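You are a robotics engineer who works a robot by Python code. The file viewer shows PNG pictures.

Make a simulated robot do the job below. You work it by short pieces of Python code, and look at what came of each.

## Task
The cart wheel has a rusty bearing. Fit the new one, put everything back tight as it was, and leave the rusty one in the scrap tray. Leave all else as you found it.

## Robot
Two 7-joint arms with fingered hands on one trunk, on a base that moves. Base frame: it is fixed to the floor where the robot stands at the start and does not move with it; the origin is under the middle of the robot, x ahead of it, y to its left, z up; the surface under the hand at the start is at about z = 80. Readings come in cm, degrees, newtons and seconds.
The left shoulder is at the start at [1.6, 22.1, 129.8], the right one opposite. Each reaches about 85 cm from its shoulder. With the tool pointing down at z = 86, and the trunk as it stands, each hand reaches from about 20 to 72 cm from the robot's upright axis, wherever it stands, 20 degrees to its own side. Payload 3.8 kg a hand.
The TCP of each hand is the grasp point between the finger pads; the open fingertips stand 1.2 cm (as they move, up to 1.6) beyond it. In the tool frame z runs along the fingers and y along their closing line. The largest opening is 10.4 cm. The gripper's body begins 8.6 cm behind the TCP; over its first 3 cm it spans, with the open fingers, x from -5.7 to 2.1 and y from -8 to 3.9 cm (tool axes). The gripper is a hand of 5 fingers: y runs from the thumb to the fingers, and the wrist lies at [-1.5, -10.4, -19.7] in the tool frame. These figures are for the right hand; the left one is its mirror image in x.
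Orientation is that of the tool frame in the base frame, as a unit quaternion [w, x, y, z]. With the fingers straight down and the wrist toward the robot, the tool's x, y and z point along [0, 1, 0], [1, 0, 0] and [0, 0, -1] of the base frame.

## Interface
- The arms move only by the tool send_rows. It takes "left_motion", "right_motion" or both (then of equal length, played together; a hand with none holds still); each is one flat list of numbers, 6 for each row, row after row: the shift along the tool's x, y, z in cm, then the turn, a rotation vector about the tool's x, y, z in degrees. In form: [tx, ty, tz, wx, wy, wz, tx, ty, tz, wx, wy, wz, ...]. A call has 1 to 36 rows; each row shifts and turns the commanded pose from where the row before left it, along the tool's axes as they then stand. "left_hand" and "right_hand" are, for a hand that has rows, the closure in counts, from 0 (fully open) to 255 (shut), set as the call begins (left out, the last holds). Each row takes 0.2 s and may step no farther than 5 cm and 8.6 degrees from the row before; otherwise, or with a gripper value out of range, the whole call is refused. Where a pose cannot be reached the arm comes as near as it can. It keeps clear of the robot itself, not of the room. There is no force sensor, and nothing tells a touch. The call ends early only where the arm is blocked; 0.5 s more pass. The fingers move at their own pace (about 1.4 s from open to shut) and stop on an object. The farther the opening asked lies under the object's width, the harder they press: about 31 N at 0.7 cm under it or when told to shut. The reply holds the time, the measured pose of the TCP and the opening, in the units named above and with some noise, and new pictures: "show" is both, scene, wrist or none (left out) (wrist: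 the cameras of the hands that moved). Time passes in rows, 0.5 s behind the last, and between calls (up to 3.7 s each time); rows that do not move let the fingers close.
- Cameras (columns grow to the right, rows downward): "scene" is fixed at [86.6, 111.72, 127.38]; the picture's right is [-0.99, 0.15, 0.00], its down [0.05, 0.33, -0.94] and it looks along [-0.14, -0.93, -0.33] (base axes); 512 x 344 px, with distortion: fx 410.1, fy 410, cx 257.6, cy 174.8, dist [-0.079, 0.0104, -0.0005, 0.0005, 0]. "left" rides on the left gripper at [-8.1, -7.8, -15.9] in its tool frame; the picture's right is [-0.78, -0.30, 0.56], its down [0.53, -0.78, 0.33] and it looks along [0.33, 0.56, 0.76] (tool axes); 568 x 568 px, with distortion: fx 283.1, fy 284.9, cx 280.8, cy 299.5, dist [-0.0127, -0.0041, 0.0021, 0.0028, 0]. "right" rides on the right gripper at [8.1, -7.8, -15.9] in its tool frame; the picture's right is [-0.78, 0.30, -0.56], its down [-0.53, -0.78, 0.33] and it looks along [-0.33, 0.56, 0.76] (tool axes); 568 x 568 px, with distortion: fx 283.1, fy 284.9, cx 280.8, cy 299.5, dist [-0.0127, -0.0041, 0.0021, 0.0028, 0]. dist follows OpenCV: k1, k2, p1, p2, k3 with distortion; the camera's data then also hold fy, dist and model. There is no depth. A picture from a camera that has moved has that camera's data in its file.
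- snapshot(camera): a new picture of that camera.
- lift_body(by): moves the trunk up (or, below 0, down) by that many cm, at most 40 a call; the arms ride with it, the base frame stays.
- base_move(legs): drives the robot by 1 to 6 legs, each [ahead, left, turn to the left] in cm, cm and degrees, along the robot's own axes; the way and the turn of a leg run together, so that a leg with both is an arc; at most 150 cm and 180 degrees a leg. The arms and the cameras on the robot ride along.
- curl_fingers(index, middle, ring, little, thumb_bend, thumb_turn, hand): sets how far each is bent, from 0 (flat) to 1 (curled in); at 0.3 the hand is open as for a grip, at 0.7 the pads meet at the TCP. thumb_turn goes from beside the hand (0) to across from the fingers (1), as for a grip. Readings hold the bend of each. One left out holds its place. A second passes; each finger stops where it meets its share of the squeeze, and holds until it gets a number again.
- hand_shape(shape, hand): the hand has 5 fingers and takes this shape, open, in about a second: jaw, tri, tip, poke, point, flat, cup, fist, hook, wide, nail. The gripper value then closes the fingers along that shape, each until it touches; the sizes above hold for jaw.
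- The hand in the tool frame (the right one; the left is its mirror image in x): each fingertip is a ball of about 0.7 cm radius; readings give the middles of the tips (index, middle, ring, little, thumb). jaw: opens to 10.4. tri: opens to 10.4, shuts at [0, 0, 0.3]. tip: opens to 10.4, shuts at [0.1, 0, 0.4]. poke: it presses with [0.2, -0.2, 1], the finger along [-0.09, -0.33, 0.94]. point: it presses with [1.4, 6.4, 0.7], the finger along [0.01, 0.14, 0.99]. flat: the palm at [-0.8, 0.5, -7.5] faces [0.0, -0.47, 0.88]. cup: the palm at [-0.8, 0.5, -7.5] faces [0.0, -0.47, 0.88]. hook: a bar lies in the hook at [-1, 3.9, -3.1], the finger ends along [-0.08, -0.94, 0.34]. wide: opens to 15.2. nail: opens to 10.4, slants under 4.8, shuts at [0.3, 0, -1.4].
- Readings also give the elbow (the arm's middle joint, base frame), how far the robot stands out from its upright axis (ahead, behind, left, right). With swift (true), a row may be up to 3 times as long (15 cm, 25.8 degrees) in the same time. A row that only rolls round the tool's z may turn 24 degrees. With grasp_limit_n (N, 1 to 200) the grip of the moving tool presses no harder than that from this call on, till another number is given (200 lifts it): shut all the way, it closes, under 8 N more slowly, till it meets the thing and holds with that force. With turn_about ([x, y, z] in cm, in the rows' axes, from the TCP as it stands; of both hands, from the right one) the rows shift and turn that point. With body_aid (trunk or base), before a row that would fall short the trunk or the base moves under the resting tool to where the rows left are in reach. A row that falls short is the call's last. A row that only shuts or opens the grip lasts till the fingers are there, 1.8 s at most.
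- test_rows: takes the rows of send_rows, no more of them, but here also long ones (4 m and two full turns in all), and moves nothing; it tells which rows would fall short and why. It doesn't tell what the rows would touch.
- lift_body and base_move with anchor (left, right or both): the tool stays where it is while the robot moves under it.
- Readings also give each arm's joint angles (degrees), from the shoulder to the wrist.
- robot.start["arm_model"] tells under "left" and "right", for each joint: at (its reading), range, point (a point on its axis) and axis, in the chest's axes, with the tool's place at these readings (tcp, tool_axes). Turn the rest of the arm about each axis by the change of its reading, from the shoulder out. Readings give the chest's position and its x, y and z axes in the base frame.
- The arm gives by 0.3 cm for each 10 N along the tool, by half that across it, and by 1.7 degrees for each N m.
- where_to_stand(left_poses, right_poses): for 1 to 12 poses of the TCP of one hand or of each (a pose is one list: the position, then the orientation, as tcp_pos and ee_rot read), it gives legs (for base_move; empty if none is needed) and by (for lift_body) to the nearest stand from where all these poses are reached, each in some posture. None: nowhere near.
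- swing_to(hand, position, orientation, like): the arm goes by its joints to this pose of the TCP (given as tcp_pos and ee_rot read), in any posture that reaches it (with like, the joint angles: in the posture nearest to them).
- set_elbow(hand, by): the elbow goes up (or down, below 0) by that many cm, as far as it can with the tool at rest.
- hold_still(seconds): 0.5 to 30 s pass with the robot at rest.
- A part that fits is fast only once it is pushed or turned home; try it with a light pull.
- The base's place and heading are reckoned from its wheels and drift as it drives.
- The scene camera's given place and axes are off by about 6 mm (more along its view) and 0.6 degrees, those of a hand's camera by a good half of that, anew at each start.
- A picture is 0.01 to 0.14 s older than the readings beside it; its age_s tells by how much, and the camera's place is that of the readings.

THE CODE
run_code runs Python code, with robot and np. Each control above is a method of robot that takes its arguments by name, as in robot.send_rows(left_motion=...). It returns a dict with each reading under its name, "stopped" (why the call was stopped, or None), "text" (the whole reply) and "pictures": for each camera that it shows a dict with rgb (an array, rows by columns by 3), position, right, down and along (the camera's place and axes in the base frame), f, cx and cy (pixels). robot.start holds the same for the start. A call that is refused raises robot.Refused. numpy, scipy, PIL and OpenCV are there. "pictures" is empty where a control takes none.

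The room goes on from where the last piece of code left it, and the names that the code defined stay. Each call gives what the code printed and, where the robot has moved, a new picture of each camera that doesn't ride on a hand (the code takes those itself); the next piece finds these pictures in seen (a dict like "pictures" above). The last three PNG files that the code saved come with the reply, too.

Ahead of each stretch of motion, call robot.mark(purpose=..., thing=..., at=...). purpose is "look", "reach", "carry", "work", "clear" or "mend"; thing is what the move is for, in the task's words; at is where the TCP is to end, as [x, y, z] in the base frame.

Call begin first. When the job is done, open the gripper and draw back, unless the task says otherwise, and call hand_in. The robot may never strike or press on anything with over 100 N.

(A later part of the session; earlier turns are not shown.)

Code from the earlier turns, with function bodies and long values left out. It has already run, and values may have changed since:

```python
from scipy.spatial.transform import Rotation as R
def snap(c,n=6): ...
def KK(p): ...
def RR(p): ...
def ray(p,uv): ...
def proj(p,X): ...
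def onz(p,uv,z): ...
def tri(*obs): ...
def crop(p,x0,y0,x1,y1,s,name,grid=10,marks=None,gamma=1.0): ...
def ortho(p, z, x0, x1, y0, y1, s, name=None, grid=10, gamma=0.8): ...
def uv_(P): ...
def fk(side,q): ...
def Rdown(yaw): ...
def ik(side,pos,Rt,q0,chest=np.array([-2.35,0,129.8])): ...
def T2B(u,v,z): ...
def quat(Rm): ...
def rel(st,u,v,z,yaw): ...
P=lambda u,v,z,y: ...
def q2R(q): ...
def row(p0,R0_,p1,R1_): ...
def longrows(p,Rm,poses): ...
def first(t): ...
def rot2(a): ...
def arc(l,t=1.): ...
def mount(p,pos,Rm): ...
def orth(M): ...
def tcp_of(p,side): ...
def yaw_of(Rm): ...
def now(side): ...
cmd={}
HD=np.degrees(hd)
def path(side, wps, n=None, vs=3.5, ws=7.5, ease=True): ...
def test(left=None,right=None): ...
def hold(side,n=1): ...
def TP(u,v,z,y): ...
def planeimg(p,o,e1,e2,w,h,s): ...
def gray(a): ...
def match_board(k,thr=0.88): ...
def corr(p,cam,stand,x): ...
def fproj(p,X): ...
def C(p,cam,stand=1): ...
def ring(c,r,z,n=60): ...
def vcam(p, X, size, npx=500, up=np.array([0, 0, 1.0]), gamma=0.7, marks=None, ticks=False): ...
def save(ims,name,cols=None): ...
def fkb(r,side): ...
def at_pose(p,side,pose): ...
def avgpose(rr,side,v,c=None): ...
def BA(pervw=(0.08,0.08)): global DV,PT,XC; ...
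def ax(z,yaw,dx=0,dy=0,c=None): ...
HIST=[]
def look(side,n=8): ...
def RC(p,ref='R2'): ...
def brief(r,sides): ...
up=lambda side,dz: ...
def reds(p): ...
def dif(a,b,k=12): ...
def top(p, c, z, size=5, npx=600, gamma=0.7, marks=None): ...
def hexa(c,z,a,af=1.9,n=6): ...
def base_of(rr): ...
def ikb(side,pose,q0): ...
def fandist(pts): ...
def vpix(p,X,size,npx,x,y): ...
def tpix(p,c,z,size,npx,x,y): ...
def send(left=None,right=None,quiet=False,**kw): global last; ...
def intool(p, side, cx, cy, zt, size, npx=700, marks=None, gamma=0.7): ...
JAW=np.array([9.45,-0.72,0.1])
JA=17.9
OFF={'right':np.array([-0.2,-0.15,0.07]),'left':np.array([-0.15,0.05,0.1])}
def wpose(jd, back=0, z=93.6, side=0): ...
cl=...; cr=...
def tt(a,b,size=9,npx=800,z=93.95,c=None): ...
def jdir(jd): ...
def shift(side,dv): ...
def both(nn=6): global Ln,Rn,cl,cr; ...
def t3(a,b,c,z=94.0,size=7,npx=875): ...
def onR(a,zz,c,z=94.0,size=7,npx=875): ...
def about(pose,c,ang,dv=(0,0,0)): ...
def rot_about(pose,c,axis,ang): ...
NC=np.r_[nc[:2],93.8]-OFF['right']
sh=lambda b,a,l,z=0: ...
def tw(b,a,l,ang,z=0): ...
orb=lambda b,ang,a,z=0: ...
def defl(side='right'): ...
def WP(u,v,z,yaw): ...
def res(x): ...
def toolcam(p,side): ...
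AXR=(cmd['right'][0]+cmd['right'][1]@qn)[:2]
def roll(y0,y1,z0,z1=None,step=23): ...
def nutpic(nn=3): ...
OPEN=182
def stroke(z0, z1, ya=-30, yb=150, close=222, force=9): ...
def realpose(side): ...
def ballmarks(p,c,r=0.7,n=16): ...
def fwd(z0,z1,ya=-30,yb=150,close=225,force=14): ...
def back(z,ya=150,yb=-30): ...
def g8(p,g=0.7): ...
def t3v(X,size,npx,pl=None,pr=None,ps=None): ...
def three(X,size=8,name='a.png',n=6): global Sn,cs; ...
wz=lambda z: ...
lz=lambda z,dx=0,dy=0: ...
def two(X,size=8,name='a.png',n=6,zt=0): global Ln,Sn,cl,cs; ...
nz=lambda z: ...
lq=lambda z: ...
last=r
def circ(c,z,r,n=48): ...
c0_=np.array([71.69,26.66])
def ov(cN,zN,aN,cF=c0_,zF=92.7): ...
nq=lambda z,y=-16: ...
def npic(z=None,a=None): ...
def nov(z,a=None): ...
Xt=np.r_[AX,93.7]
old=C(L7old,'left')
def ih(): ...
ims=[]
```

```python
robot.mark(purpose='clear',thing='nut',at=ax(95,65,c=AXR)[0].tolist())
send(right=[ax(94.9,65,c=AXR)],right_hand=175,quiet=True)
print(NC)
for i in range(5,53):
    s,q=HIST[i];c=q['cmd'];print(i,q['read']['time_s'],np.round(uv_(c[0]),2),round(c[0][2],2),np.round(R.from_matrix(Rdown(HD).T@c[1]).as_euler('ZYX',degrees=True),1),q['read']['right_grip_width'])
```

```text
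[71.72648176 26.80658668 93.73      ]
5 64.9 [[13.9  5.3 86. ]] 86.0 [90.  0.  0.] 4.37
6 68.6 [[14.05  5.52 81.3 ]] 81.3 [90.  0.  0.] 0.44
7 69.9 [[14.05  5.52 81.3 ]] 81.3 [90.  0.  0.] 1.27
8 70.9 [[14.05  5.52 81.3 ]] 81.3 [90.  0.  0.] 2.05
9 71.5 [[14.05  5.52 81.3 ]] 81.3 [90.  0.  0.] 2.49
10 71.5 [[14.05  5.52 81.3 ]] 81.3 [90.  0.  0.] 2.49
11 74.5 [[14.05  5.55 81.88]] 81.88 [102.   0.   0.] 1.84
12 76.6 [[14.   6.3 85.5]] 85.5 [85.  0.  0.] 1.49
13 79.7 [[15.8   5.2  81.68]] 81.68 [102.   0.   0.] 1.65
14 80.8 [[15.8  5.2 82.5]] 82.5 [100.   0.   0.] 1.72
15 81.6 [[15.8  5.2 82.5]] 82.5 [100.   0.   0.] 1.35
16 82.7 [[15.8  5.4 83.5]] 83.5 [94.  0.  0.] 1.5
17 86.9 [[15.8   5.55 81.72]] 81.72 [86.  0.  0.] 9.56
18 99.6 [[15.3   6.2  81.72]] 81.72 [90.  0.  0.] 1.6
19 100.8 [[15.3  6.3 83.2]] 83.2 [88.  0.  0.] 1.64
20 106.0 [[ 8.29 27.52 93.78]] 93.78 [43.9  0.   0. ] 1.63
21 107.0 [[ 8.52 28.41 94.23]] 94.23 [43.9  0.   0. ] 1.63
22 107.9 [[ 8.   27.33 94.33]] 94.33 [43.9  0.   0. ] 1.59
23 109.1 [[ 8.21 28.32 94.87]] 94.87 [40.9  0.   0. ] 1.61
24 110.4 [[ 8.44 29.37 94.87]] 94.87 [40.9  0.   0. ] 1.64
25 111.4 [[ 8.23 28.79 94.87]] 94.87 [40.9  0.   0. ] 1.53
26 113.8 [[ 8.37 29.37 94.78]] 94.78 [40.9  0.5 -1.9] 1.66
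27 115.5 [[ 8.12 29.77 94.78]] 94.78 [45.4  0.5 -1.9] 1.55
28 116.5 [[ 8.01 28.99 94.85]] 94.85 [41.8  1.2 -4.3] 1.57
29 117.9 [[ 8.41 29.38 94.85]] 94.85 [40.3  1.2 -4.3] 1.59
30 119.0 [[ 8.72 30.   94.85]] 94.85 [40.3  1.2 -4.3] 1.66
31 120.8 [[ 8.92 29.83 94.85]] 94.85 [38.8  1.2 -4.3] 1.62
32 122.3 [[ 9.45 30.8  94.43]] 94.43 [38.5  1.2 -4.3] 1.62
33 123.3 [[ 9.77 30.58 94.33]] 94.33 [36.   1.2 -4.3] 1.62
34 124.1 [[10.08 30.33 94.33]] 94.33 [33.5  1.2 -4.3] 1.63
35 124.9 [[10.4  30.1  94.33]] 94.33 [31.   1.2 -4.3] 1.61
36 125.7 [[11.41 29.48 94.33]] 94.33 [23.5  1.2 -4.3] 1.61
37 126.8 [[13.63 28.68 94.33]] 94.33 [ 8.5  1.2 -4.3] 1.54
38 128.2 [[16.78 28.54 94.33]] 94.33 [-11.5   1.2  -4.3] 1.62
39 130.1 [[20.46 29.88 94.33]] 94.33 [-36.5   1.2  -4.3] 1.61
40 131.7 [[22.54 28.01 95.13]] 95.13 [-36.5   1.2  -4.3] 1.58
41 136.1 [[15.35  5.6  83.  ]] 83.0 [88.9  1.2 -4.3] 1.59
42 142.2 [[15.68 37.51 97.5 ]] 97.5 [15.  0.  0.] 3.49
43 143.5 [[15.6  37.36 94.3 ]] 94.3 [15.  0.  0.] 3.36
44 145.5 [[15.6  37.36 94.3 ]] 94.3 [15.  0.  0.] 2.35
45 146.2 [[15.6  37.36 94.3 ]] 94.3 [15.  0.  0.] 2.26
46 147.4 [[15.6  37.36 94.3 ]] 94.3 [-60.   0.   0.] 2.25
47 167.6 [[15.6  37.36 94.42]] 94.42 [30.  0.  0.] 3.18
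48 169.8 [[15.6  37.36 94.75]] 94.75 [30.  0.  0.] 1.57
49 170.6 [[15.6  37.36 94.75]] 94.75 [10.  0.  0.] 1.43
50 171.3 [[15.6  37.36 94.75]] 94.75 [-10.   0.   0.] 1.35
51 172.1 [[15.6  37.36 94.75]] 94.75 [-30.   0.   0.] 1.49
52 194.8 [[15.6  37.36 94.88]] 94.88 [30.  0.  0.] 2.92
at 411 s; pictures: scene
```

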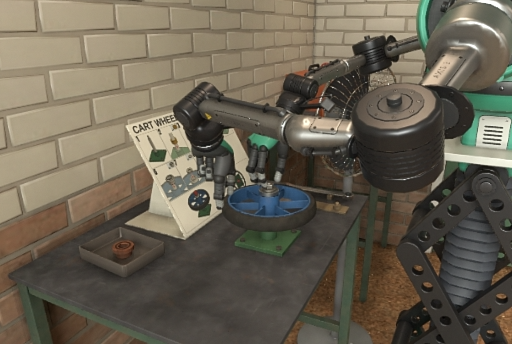

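```python
p=[ax(95.8,62,c=AXR)]
sv=cmd['right'];cmd['right']=p[-1];p+=path('right',[TP(15.6,34,98,40),TP(15.6,23,97,-8),TP(15.5,12,92.5,-52),TP(15.3,6.2,87,-84),TP(15.3,5.7,84.5,-90)],vs=4,ws=8.3);cmd['right']=sv
print(len(p),test(right=p))
q=np.array(last['right_joint angles'])
for ps in p[::2]+[p[-1]]:
    q,pts=ikb('right',ps,q);print(q.round(0),fandist(pts),end=';')
print();print(JAW,JA,OFF)
```

```text
21 every row is in reach
[ 75.  13. -95.  92.  60. -47.  22.] (np.float64(13.7), np.float64(13.7));[ 74.  16. -93.  98.  51. -53.  38.] (np.float64(13.0), np.float64(13.0));[ 73.  19. -92. 105.  41. -64.  57.] (np.float64(12.2), np.float64(12.2));[ 71.  21. -91. 109.  34. -75.  72.] (np.float64(11.7), np.float64(11.7));[ 68.  24. -90. 112.  30. -85.  85.] (np.float64(11.5), np.float64(11.5));[ 66.  26. -89. 113.  28. -95.  97.] (np.float64(11.5), np.float64(11.5));[  63.   28.  -88.  113.   28. -102.  108.] (np.float64(11.9), np.float64(11.9));[  59.   30.  -86.  110.   28. -108.  119.] (np.float64(11.9), np.float64(11.9));[  55.   30.  -83.  105.   29. -112.  129.] (np.float64(12.1), np.float64(12.1));[  53.   30.  -81.   97.   33. -113.  140.] (np.float64(12.4), np.float64(12.4));[  49.   27.  -79.   88.   33. -112.  147.] (np.float64(13.3), np.float64(13.0));[  49.   27.  -79.   88.   33. -112.  147.] (np.float64(13.3), np.float64(13.0));
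[ 9.45 -0.72  0.1 ] 17.9 {'right': array([-0.2 , -0.15,  0.07]), 'left': array([-0.15,  0.05,  0.1 ])}
at 411 s; pictures: scene
```

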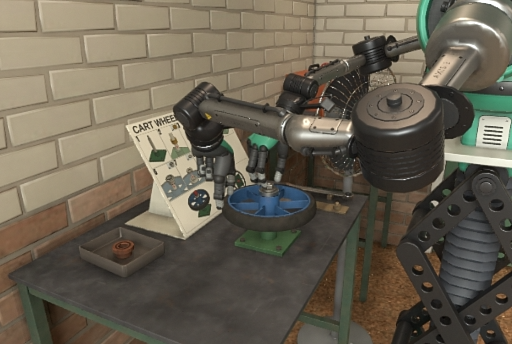

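```python
robot.mark(purpose='reach',thing='wrench',at=T2B(15.3,5.7,81.7).tolist())
send(right=p,right_hand=170)
three(Xt,5,'c.png',n=10)
save([top(cr,T2B(19,5,0),81.85,16,900),top(C(HIST[18][1],'right'),T2B(19,5,0),81.85,16,900)],'a.png')
Lsnug=cl
save([top(cl,c0_,94.1,4,640,gamma=0.6,marks=hexa(c0_,94.1,3.5)),top(old,c0_,94.1,4,640,gamma=0.6,marks=hexa(c0_,94.1,3.5)),top(cl,c0_,94.1,4,640,gamma=0.6)],'b.png')
```

```text
right t 415.1 cmd [53.55  0.69 84.5 ] yaw -90.0 w 3.36 q [49.1, 27.2, -78.5, 89.5, 32.9, -112.5, 146.1] stop None
   read [-0.15 -0.07  0.36] [-0.11  0.03  0.22] fk [-0.22 -0.17  0.41] [-0.13  0.12  0.09] cam [-0.16 -0.23  0.25] [-0.15  0.06  0.23] chest [28.04, 40.02, 129.55]
   tips [[0.84, 2.35, 0.42], [-0.86, 2.44, 0.45], [-2.56, -0.66, -5.5], [-3.6, -0.76, -6.15], [0.04, -2.53, 0.19]]
at 415 s; pictures: scene, c.png, a.png, b.png
```

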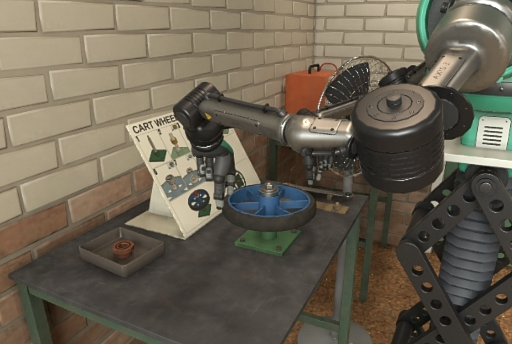

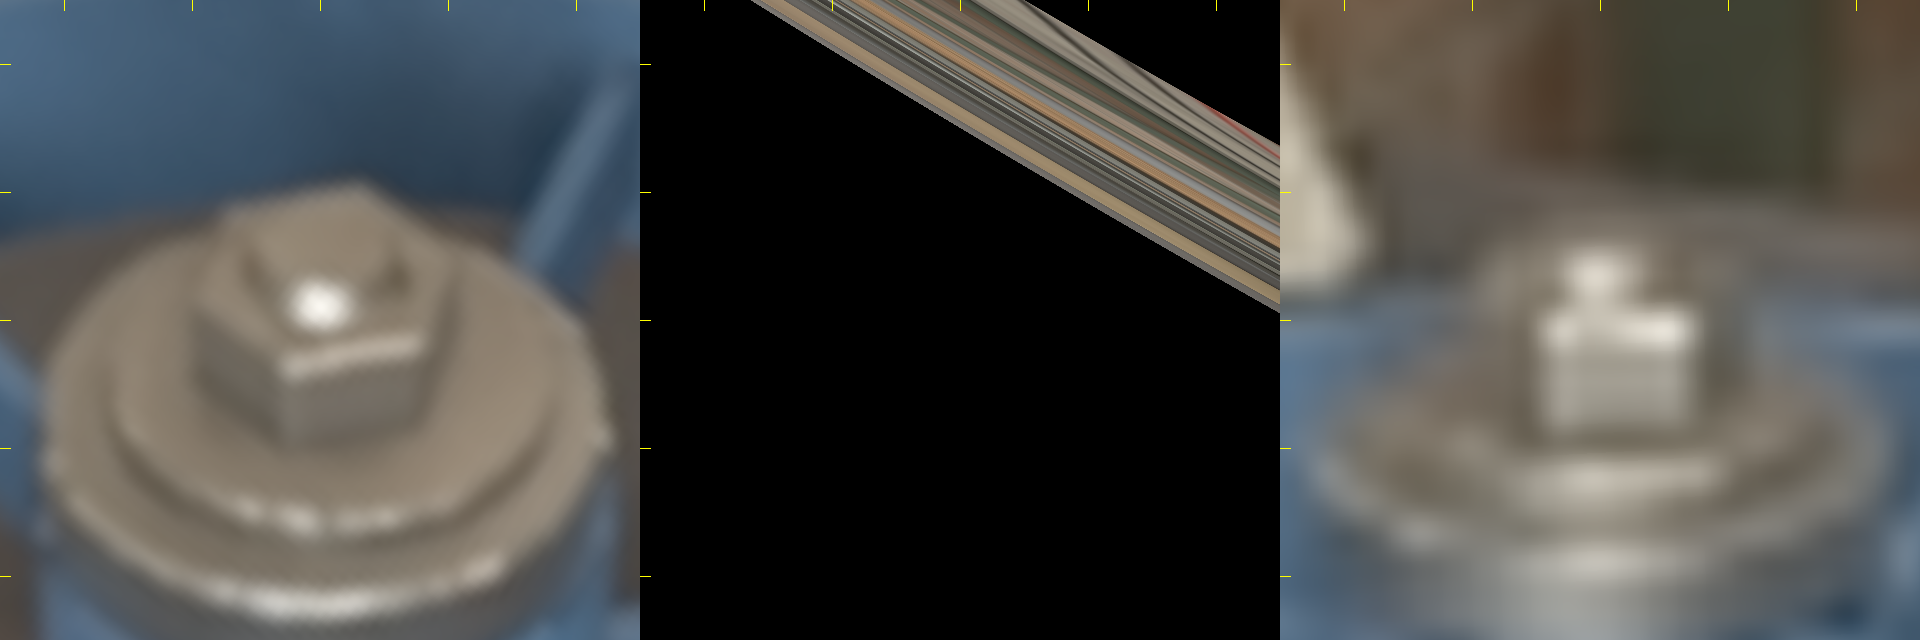

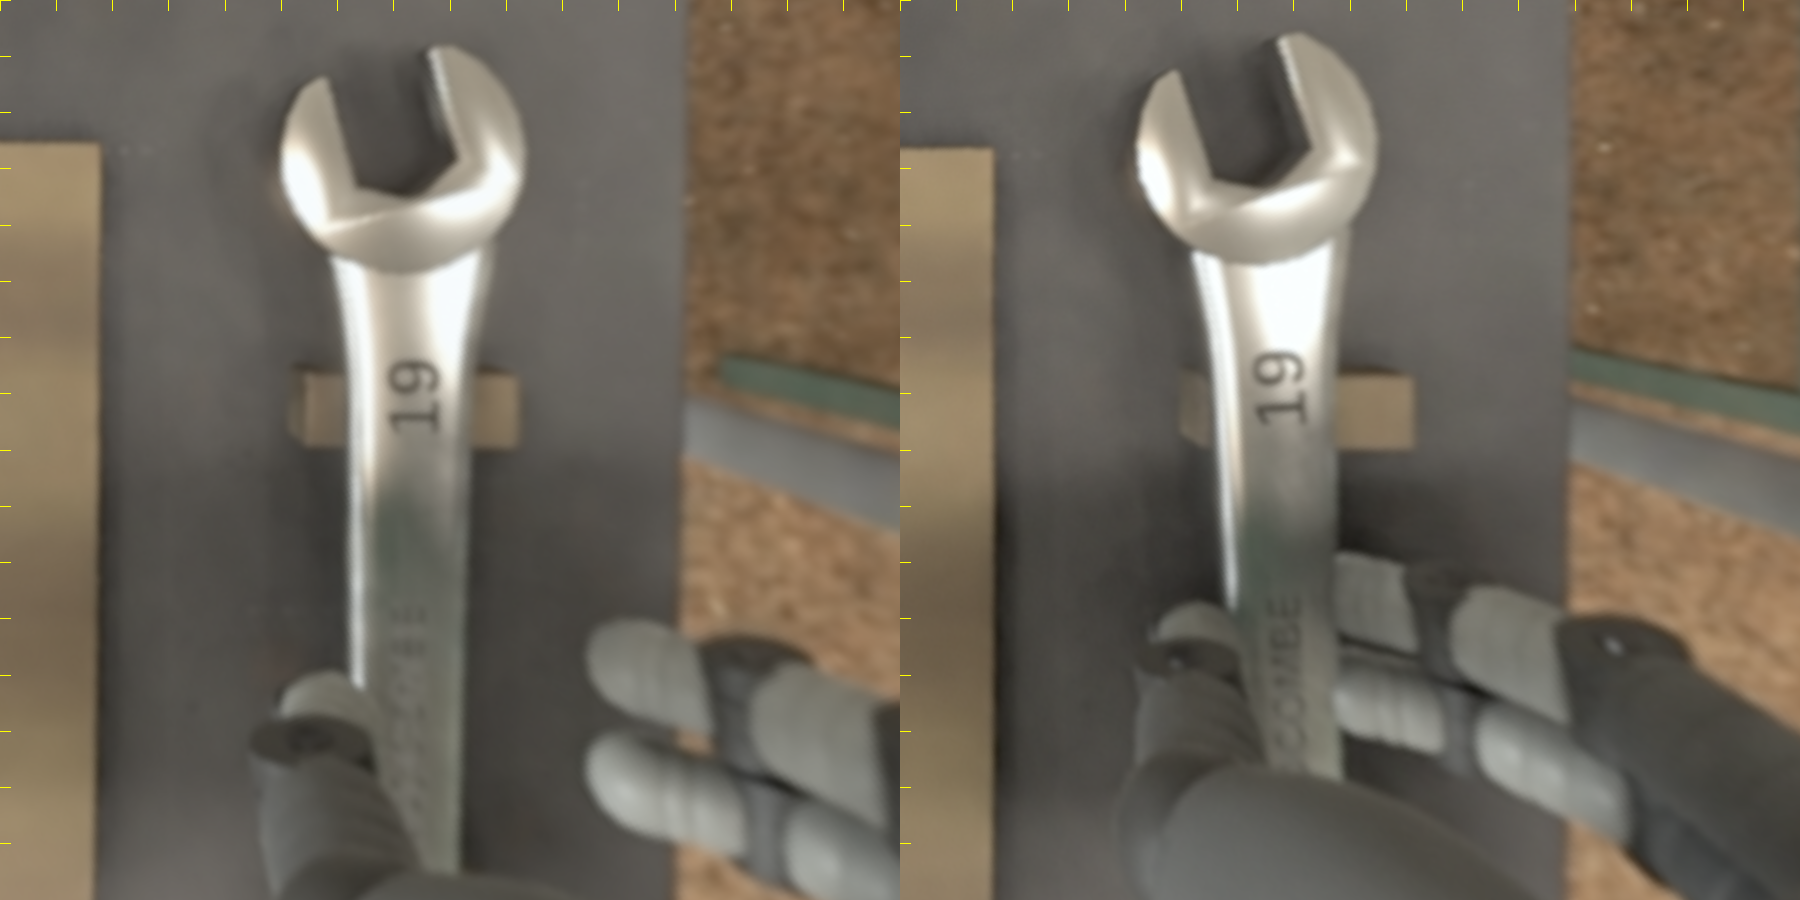

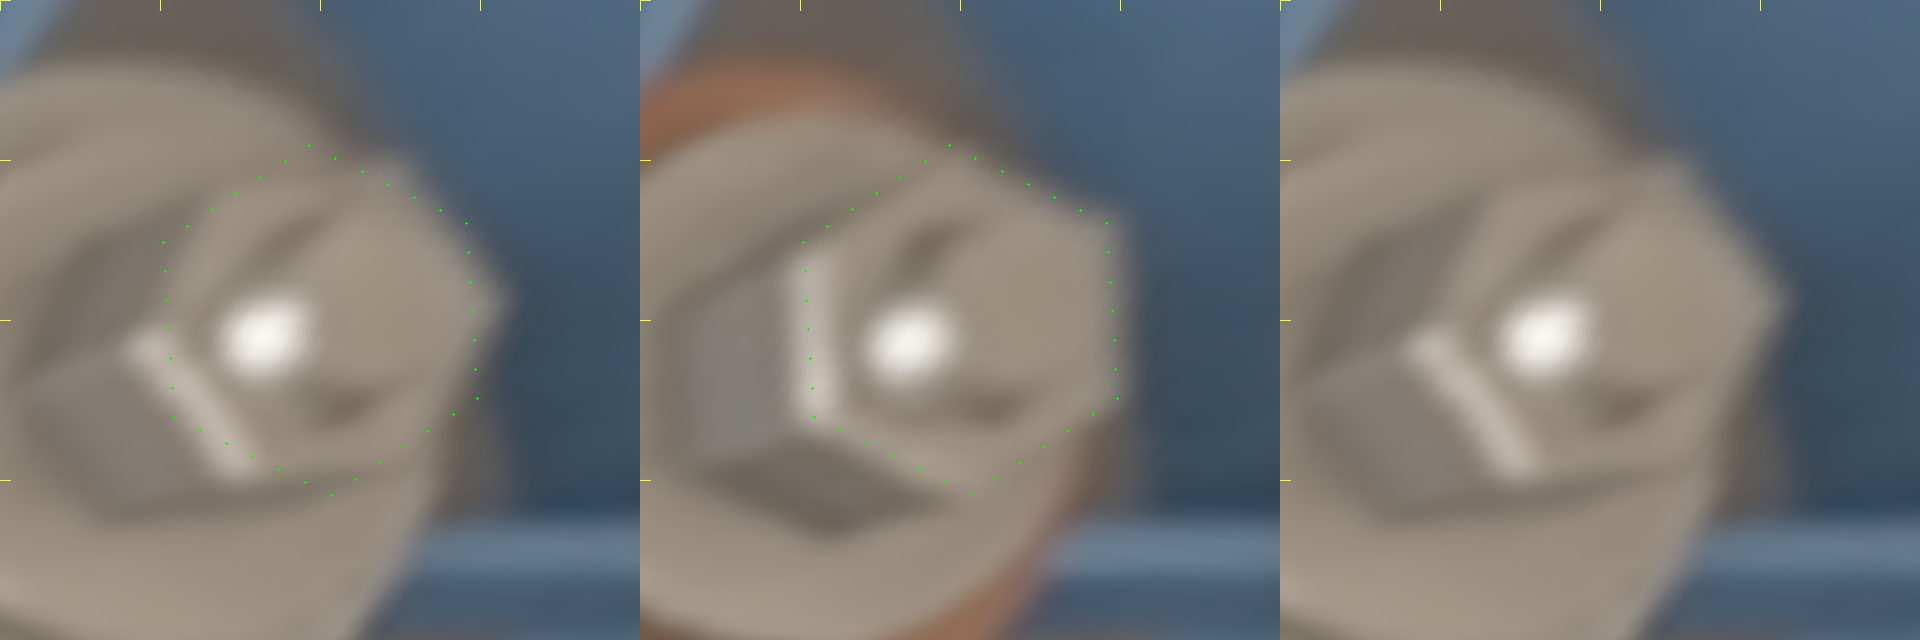

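```python
for i in(6,11,13,17,18,19,41):
    r=HIST[i][1]['read'];print(i,HIST[i][1]['cmd'][0].round(2),r['right_tcp_pos'],r['right_fingertips'][0],r['right_fingertips'][1],r['right_fingertips'][4],r['chest position'])
send(right=[TP(15.3,5.85,z,-90) for z in(83.6,82.6,82.0,81.75)],right_hand=172);print(defl())
both(6)
save([intool(C(HIST[18][1],'right'),'right',3,0,0.2,14,900),intool(cr,'right',3,0,0.2,14,900)],'a.png')
save([vcam(cl,T2B(15.3,5.7,81.7),9,640,ticks=True)],'b.png')
```

```text
6 [52.42  1.24 81.3 ] [52.37, 1.16, 81.4] [0.53, 0.75, 0.31] [-1.11, 0.4, 0.24] [0.09, -0.01, -0.1] [28.02, 40.1, 129.57]
11 [52.43  1.27 81.88] [52.41, 0.99, 81.96] [0.62, 1.73, 0.43] [-1.07, 1.48, 0.4] [0.08, -1.27, 0.16] [28.01, 40.11, 129.55]
13 [ 5.368e+01 -1.000e-02  8.168e+01] [53.48, -0.19, 81.77] [0.59, 1.58, 0.46] [-1.13, 1.51, 0.27] [0.04, -1.34, 0.23] [28.02, 40.11, 129.55]
17 [53.88  0.28 81.72] [53.64, 0.03, 81.66] [0.93, 5.8, 0.25] [-0.9, 5.81, 0.36] [0.0, -5.89, 0.15] [27.96, 40.03, 129.75]
18 [53.83  1.1  81.72] [53.73, 1.0, 81.76] [0.96, 1.35, 0.38] [-0.85, 1.43, 0.29] [-0.08, -1.46, 0.13] [27.97, 40.01, 129.75]
19 [53.89  1.18 83.2 ] [53.76, 1.04, 83.33] [0.96, 1.35, 0.38] [-0.79, 1.52, 0.36] [-0.08, -1.46, 0.13] [27.97, 40.01, 129.75]
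41 [53.54  0.58 83.  ] [53.65, 0.33, 83.15] [0.86, 1.53, 0.43] [-0.85, 1.34, 0.34] [0.18, -1.47, 0.21] [28.07, 40.05, 129.48]
right t 416.3 cmd [53.64  0.81 81.75] yaw -90.0 w 3.36 q [47.3, 25.3, -79.5, 85.2, 31.0, -109.1, 146.1] stop None
   read [-0.18 -0.17  0.33] [-0.11  0.03  0.22] fk [-0.24 -0.02  0.42] [-0.13  0.09  0.26] cam [-0.13 -0.03  0.35] [-0.03  0.08  0.38] chest [28.04, 40.03, 129.55]
   tips [[0.84, 2.35, 0.42], [-0.86, 2.44, 0.45], [-2.56, -0.66, -5.5], [-3.6, -0.76, -6.15], [0.04, -2.53, 0.19]]
(array([-0.11,  0.16, -0.36]), array([-0.11, -0.01, -0.29]))
at 416 s; pictures: scene, a.png, b.png
```

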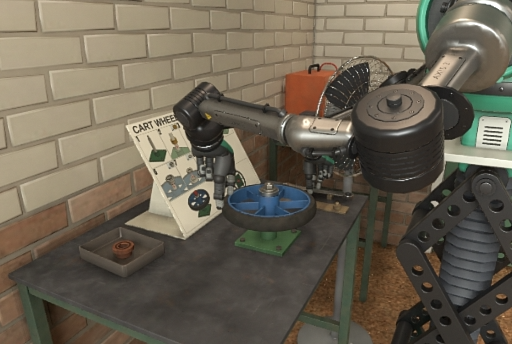

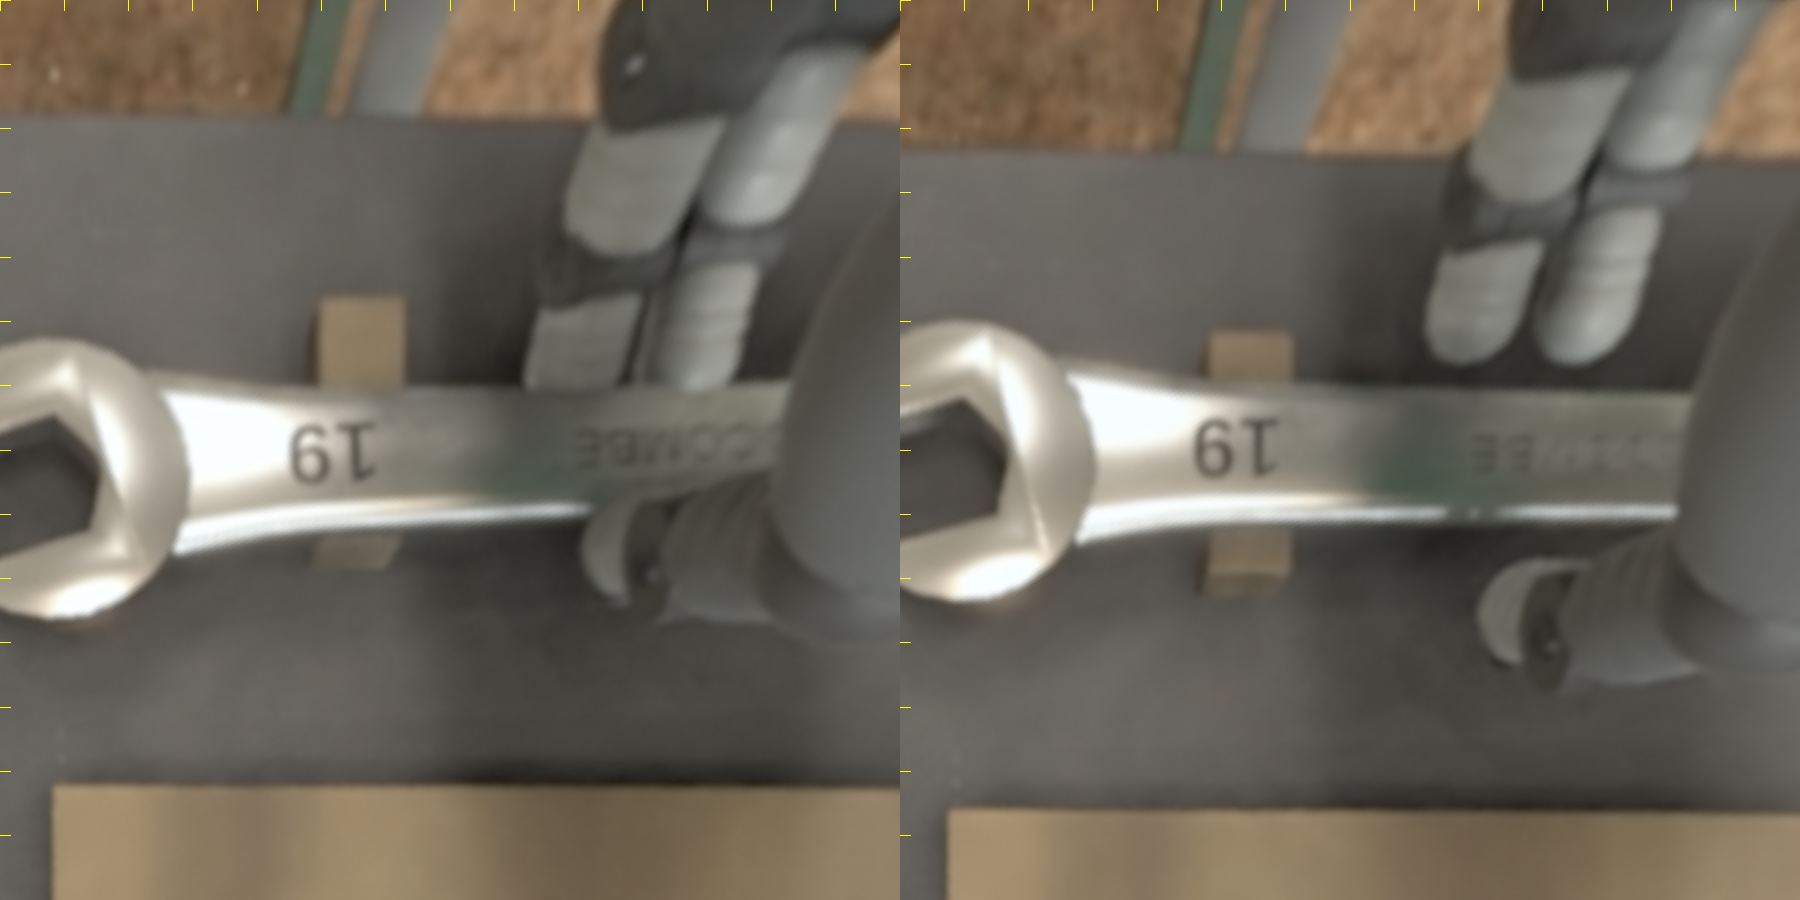

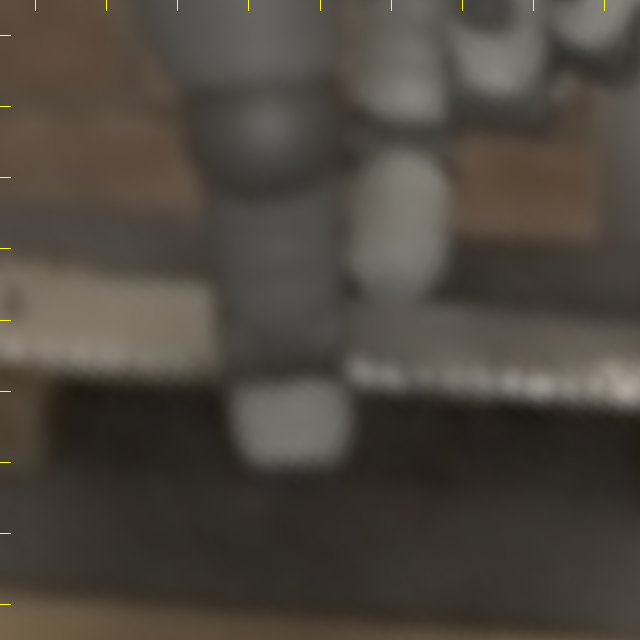

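```python
RX=R.from_euler('x',-4.3,degrees=True).as_matrix()
TW=lambda u,v,z,y:(T2B(u,v,z),Rdown(y+HD)@RX)
pp=[(T2B(15.3,5.85,81.6),Rdown(-90+HD)@R.from_euler('x',-2.2,degrees=True).as_matrix()),TW(15.3,5.85,81.45,-90)]
print(test(right=pp))
send(right=pp,quiet=True);print(defl(),last['right_tcp_pos'])
both(6);cpre=cr
save([intool(C(HIST[18][1],'right'),'right',3,0,0.2,14,900),intool(cr,'right',3,0,0.2,14,900)],'a.png')
```

```text
every row is in reach
(array([-0.15,  0.05, -0.36]), array([-0.14,  0.06, -0.39])) [53.46, 0.94, 81.88]
at 417 s; pictures: scene, a.png
```

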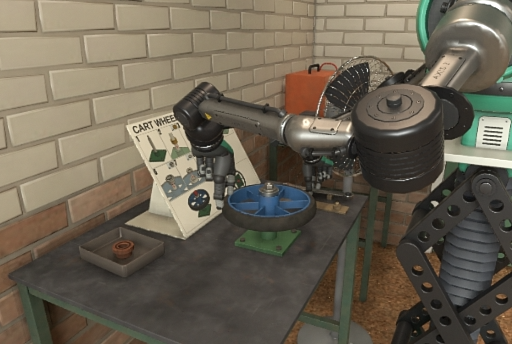

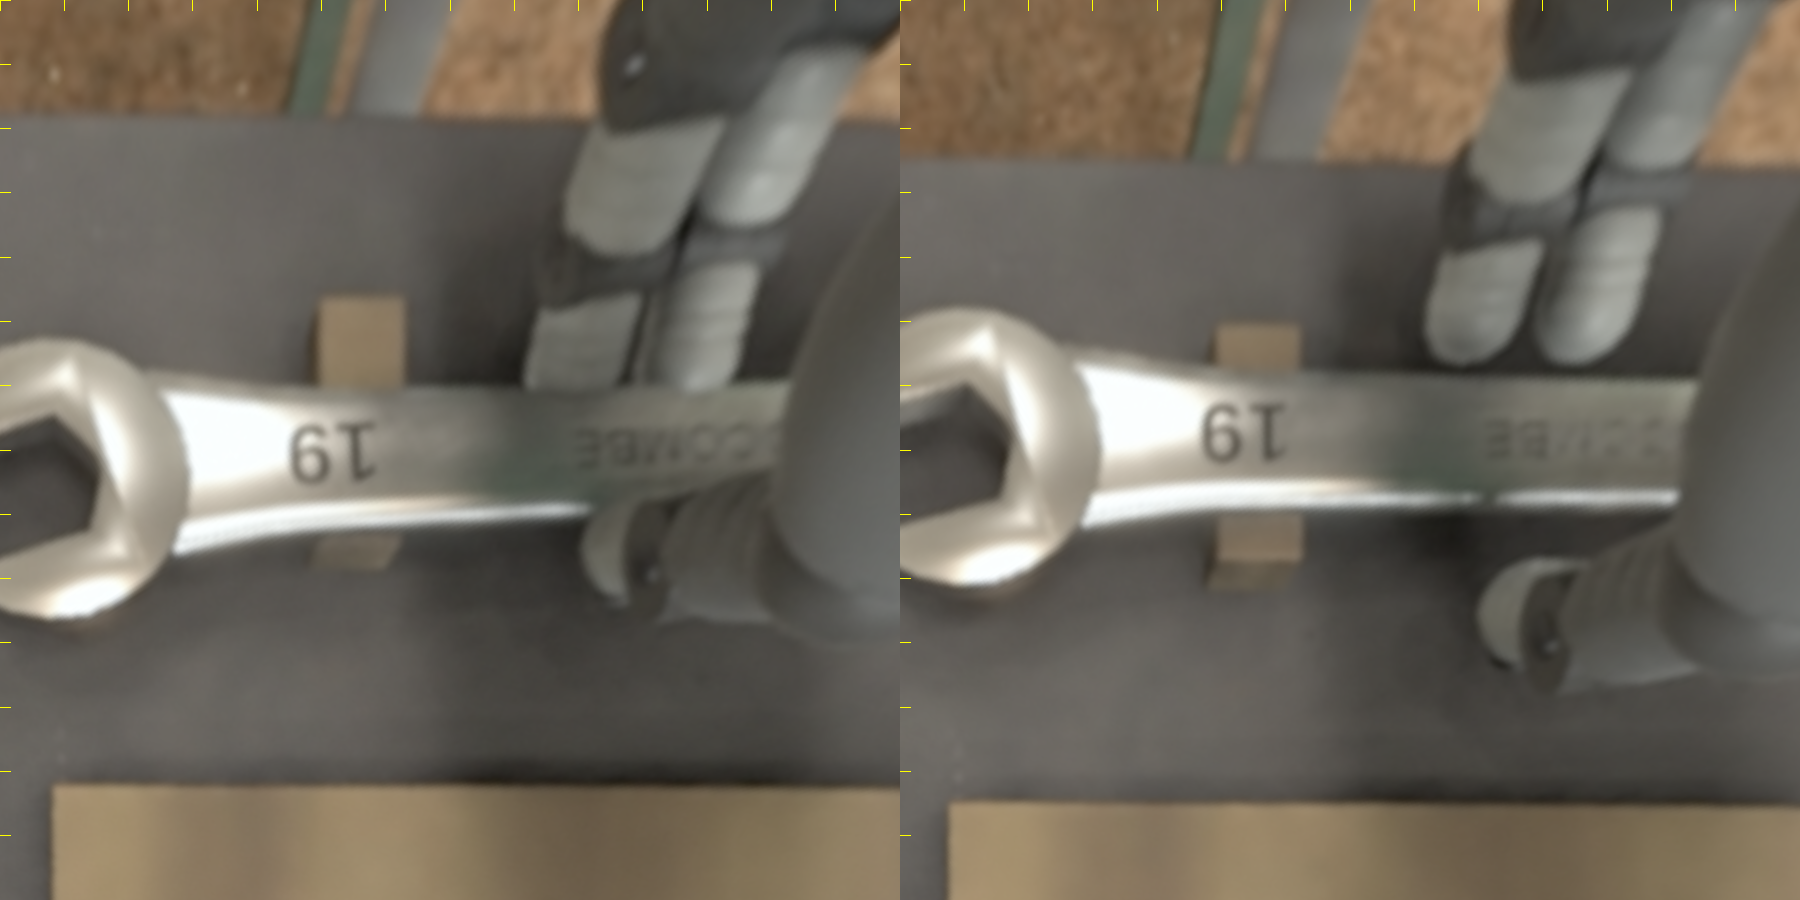

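```python
wpick=cmd['right']
send(right=hold('right'),right_hand=226,grasp_limit_n=28);print(defl())
both(6);cg=cr
robot.mark(purpose='carry',thing='wrench',at=T2B(15.3,5.9,83).tolist())
save([intool(C(HIST[18][1],'right'),'right',4.5,0,0.2,16,900),intool(cr,'right',4.5,0,0.2,16,900)],'a.png')
```

```text
right t 418.4 cmd [53.64  0.81 81.45] yaw -90.0 w 1.51 q [47.7, 22.3, -81.4, 81.7, 28.9, -111.3, 146.6] stop None
   read [-0.05 -0.05  0.29] [-0.16 -0.07  0.19] fk [-0.16 -0.04  0.38] [-0.17 -0.03  0.29] cam [-0.16 -0.11  0.2 ] [-0.08 -0.01  0.37] chest [28.04, 40.03, 129.55]
   tips [[0.87, 1.49, 0.36], [-0.94, 1.36, 0.39], [-2.53, -0.69, -6.05], [-3.61, -0.81, -6.73], [0.01, -1.4, 0.21]]
(array([-0.06,  0.14, -0.28]), array([-0.09,  0.13, -0.28]))
at 418 s; pictures: scene, a.png
```

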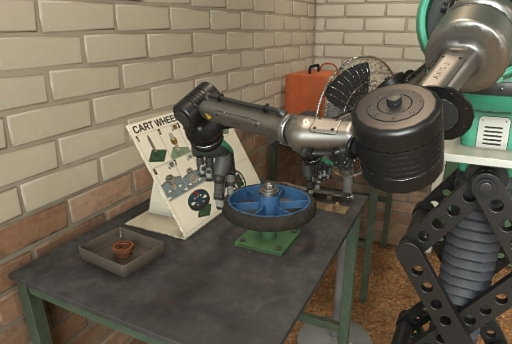

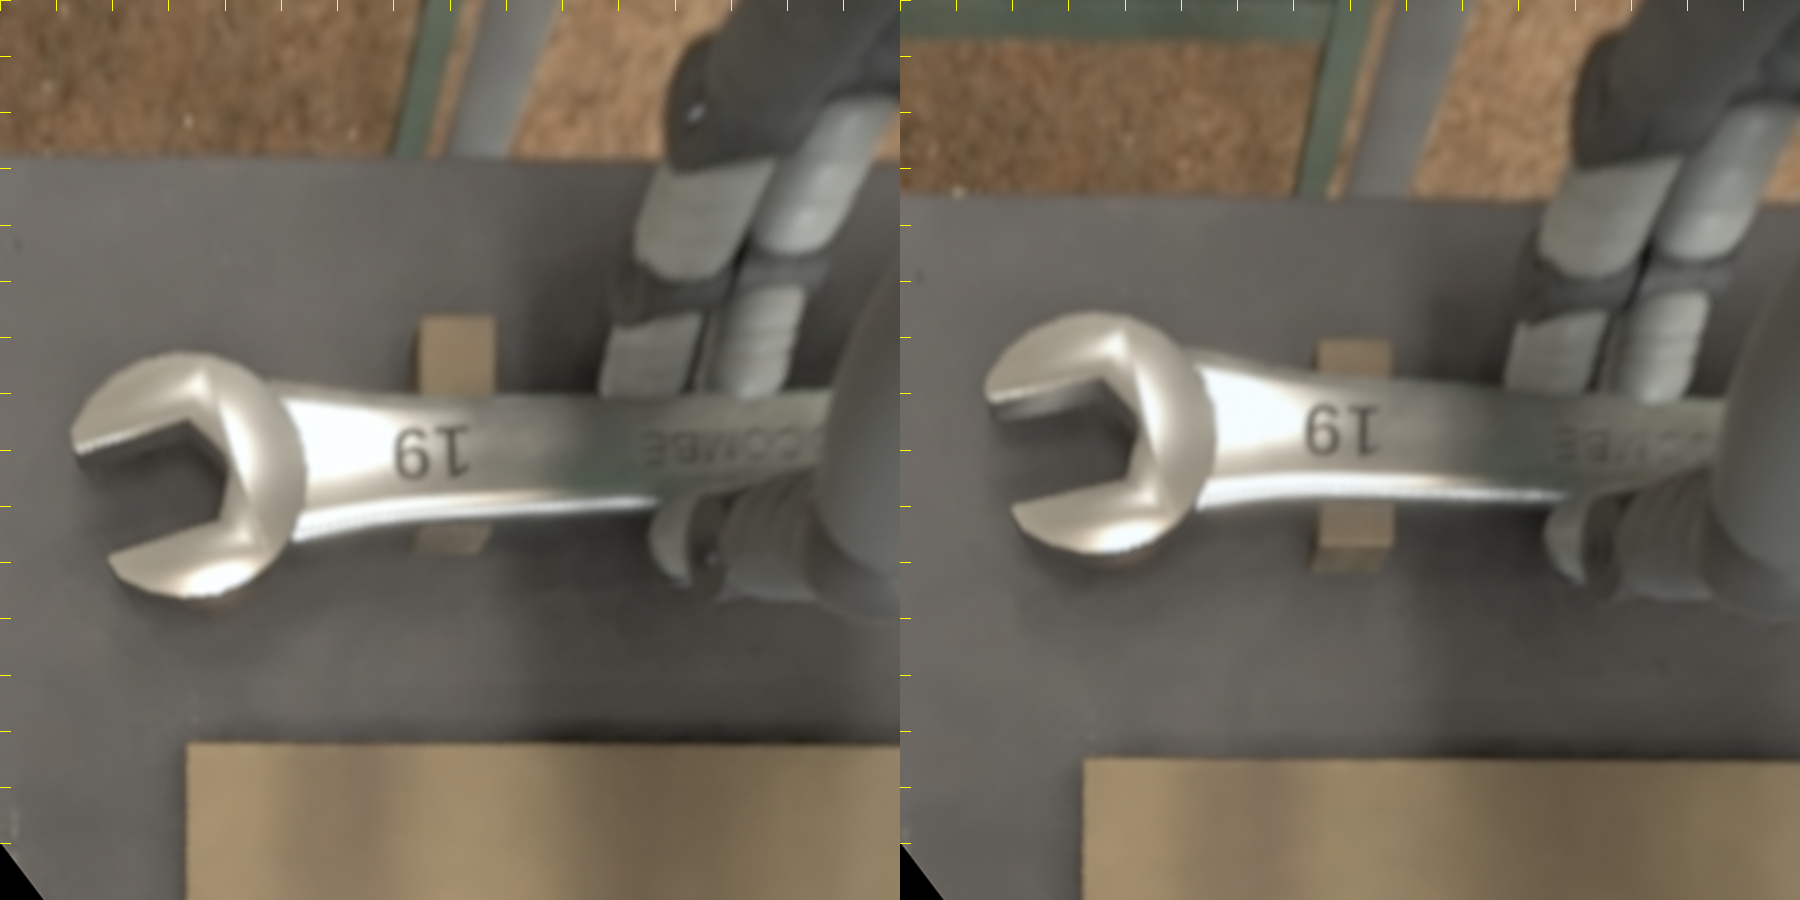

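```python
send(right=[TW(15.3,5.85,z,-90) for z in(81.8,82.5,83.3)]);print(defl())
both(8)
save([intool(cg,'right',4.5,0,0.2,16,900),intool(cr,'right',4.5,0,0.2,16,900)],'a.png')
Cj=T2B(24.6,5.5,0)
save([top(cg,Cj,82.0,7,875),top(cr,Cj,83.7,7,875)],'b.png')
print(realpose('right')[0])
```

```text
right t 419.5 cmd [53.64  0.81 83.3 ] yaw -90.0 w 1.58 q [48.5, 23.5, -80.2, 85.0, 29.5, -113.9, 146.2] stop None
   read [-0.17 -0.23  0.29] [-0.16 -0.07  0.19] fk [-0.1  -0.06  0.44] [-0.09 -0.11  0.39] cam [-0.17 -0.12  0.27] [-0.02 -0.02  0.36] chest [28.04, 40.01, 129.55]
   tips [[0.87, 1.49, 0.36], [-0.94, 1.36, 0.39], [-2.42, -0.53, -6.5], [-3.7, -0.54, -7.13], [0.02, -1.55, 0.33]]
(array([-0.04,  0.22, -0.32]), array([-0.04,  0.13, -0.3 ]))
[53.49092905  0.67139837 83.6320963 ]
at 420 s; pictures: scene, a.png, b.png
```

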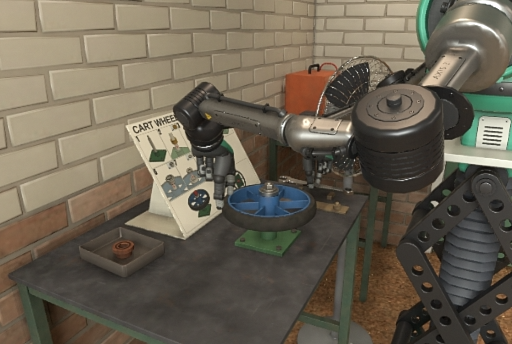

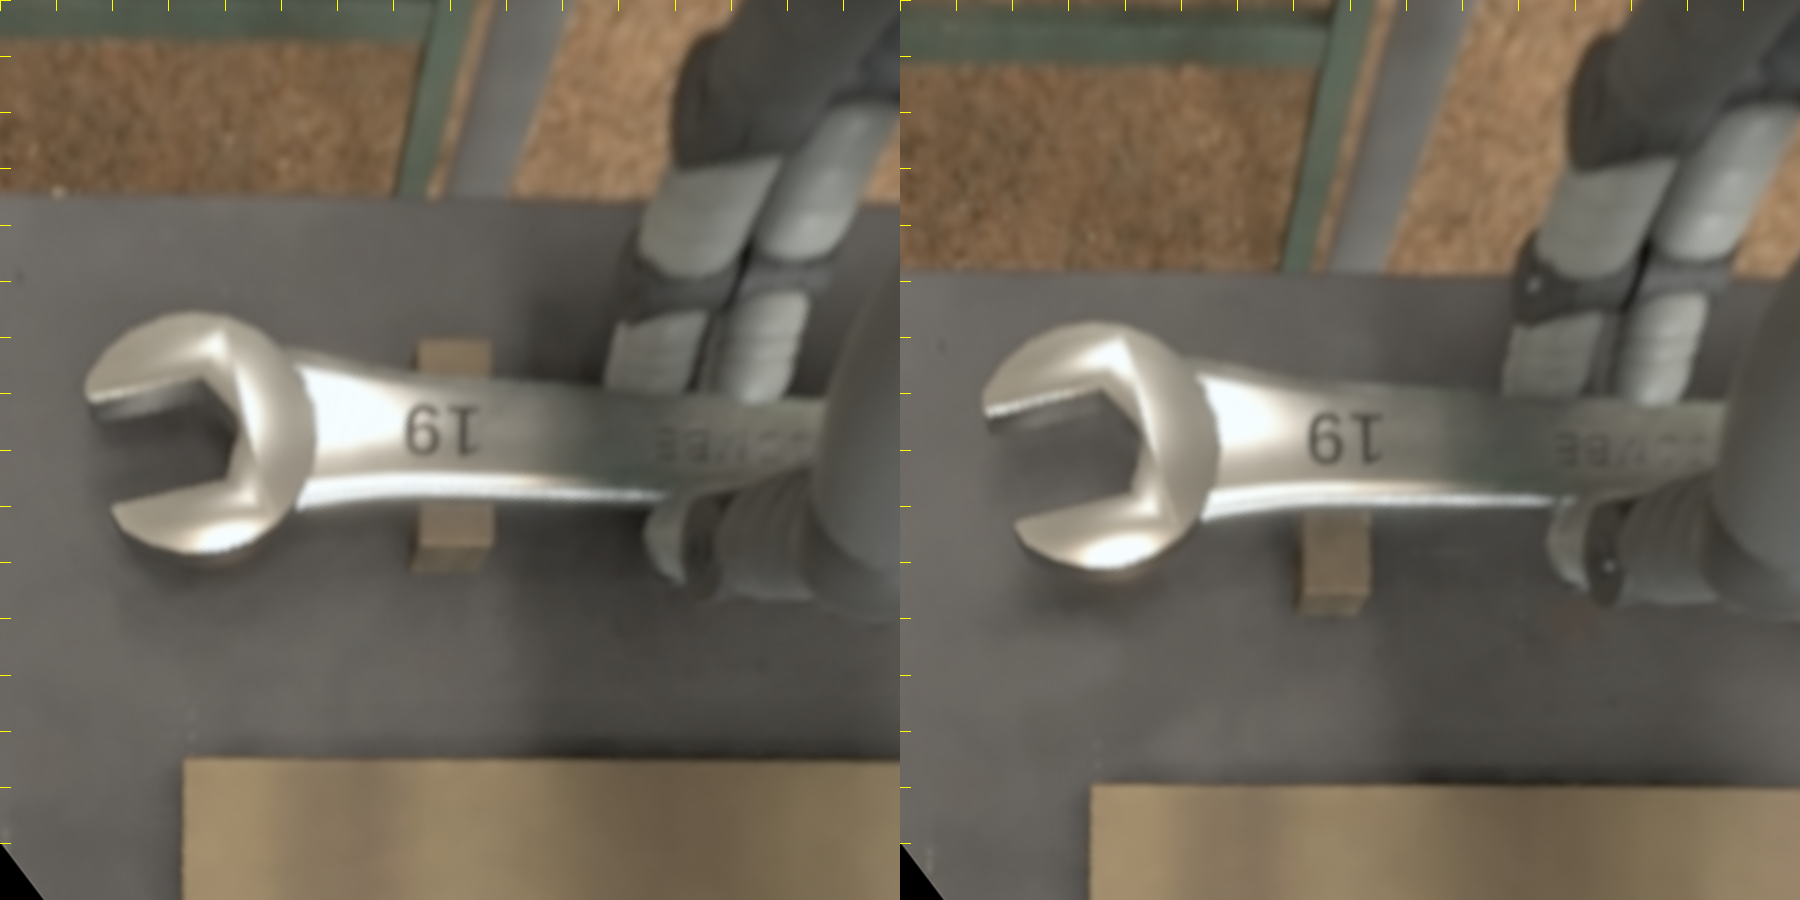

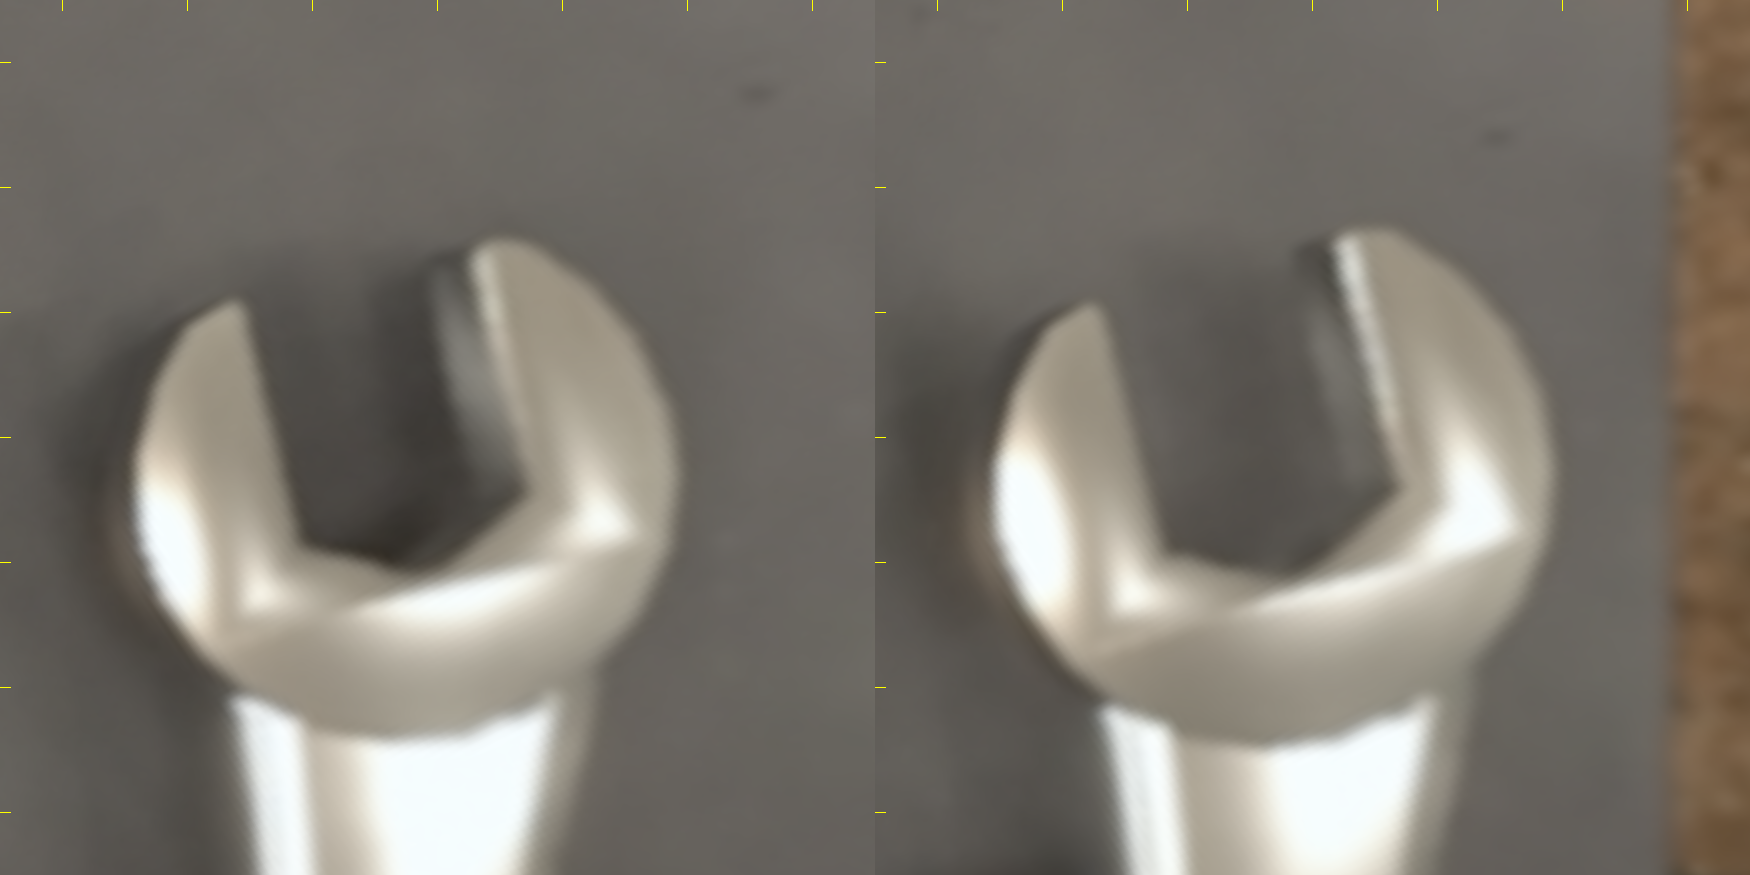

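```python
JA=14.2;P0,R0_=cmd['right']
JAWt=R0_.T@(T2B(24.48,5.83,83.3)-P0)   # seat, at the commanded height
def wp2(jd,back,z,side=0,c=None):
    c=c0_ if c is None else c
    Rm=Rdown(jd-90-JA+HD)@RX;d_,n_=jdir(jd)
    return (np.r_[c,z]-back*d_+side*n_-Rm@JAWt,Rm)
tgt=wp2(96.5,3.2,94.8);print(uv_(tgt[0]))
robot.mark(purpose='carry',thing='wrench',at=tgt[0].tolist())
p=path('right',[TW(15.4,6.5,87.5,-80),TW(15.3,12,93.5,-48),TW(15,20,95.5,-16),tgt],vs=3.0,ws=6)
print(len(p),test(right=p))
sv=cmd['right'];cmd['right']=tgt;print(test(right=[wp2(96.5,0,94.3),wp2(80,0,94.3),wp2(65,0,94.3),wp2(50,0,94.3)]) if False else '');cmd['right']=sv
print(test(right=p+[wp2(96.5,0,94.3),wp2(80,0,94.3),wp2(65,0,94.3),wp2(50,0,94.3)]))
send(right=p);print(defl())
three(np.r_[c0_-1.2*jdir(96.5)[0][:2],94.2],8,'c.png',n=8)
cc=c0_-1.5*jdir(96.5)[0][:2]
save([top(cr,cc,94.6,7,875),top(cl,cc,94.6,7,875)],'a.png')
```

```text
[[14.76013383 25.10400279 94.8       ]]
16 every row is in reach

every row is in reach
right t 423.2 cmd [64.04 17.02 94.8 ] yaw -7.7 w 1.58 q [68.1, 21.1, -96.9, 112.5, 23.4, -91.9, 99.7] stop None
   read [-0.33  0.06  0.26] [-0.19  0.21  0.3 ] fk [-0.39  0.02  0.21] [-0.2   0.24  0.21] cam [-0.4   0.05  0.12] [-0.19  0.21  0.27] chest [28.07, 40.0, 129.73]
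   tips [[0.87, 1.49, 0.36], [-0.94, 1.36, 0.39], [-2.51, -0.45, -6.5], [-3.7, -0.54, -7.13], [-0.05, -1.48, 0.19]]
(array([-0.22, -0.29, -0.22]), array([ 0.04, -0.27, -0.28]))
at 423 s; pictures: scene, c.png, a.png
```

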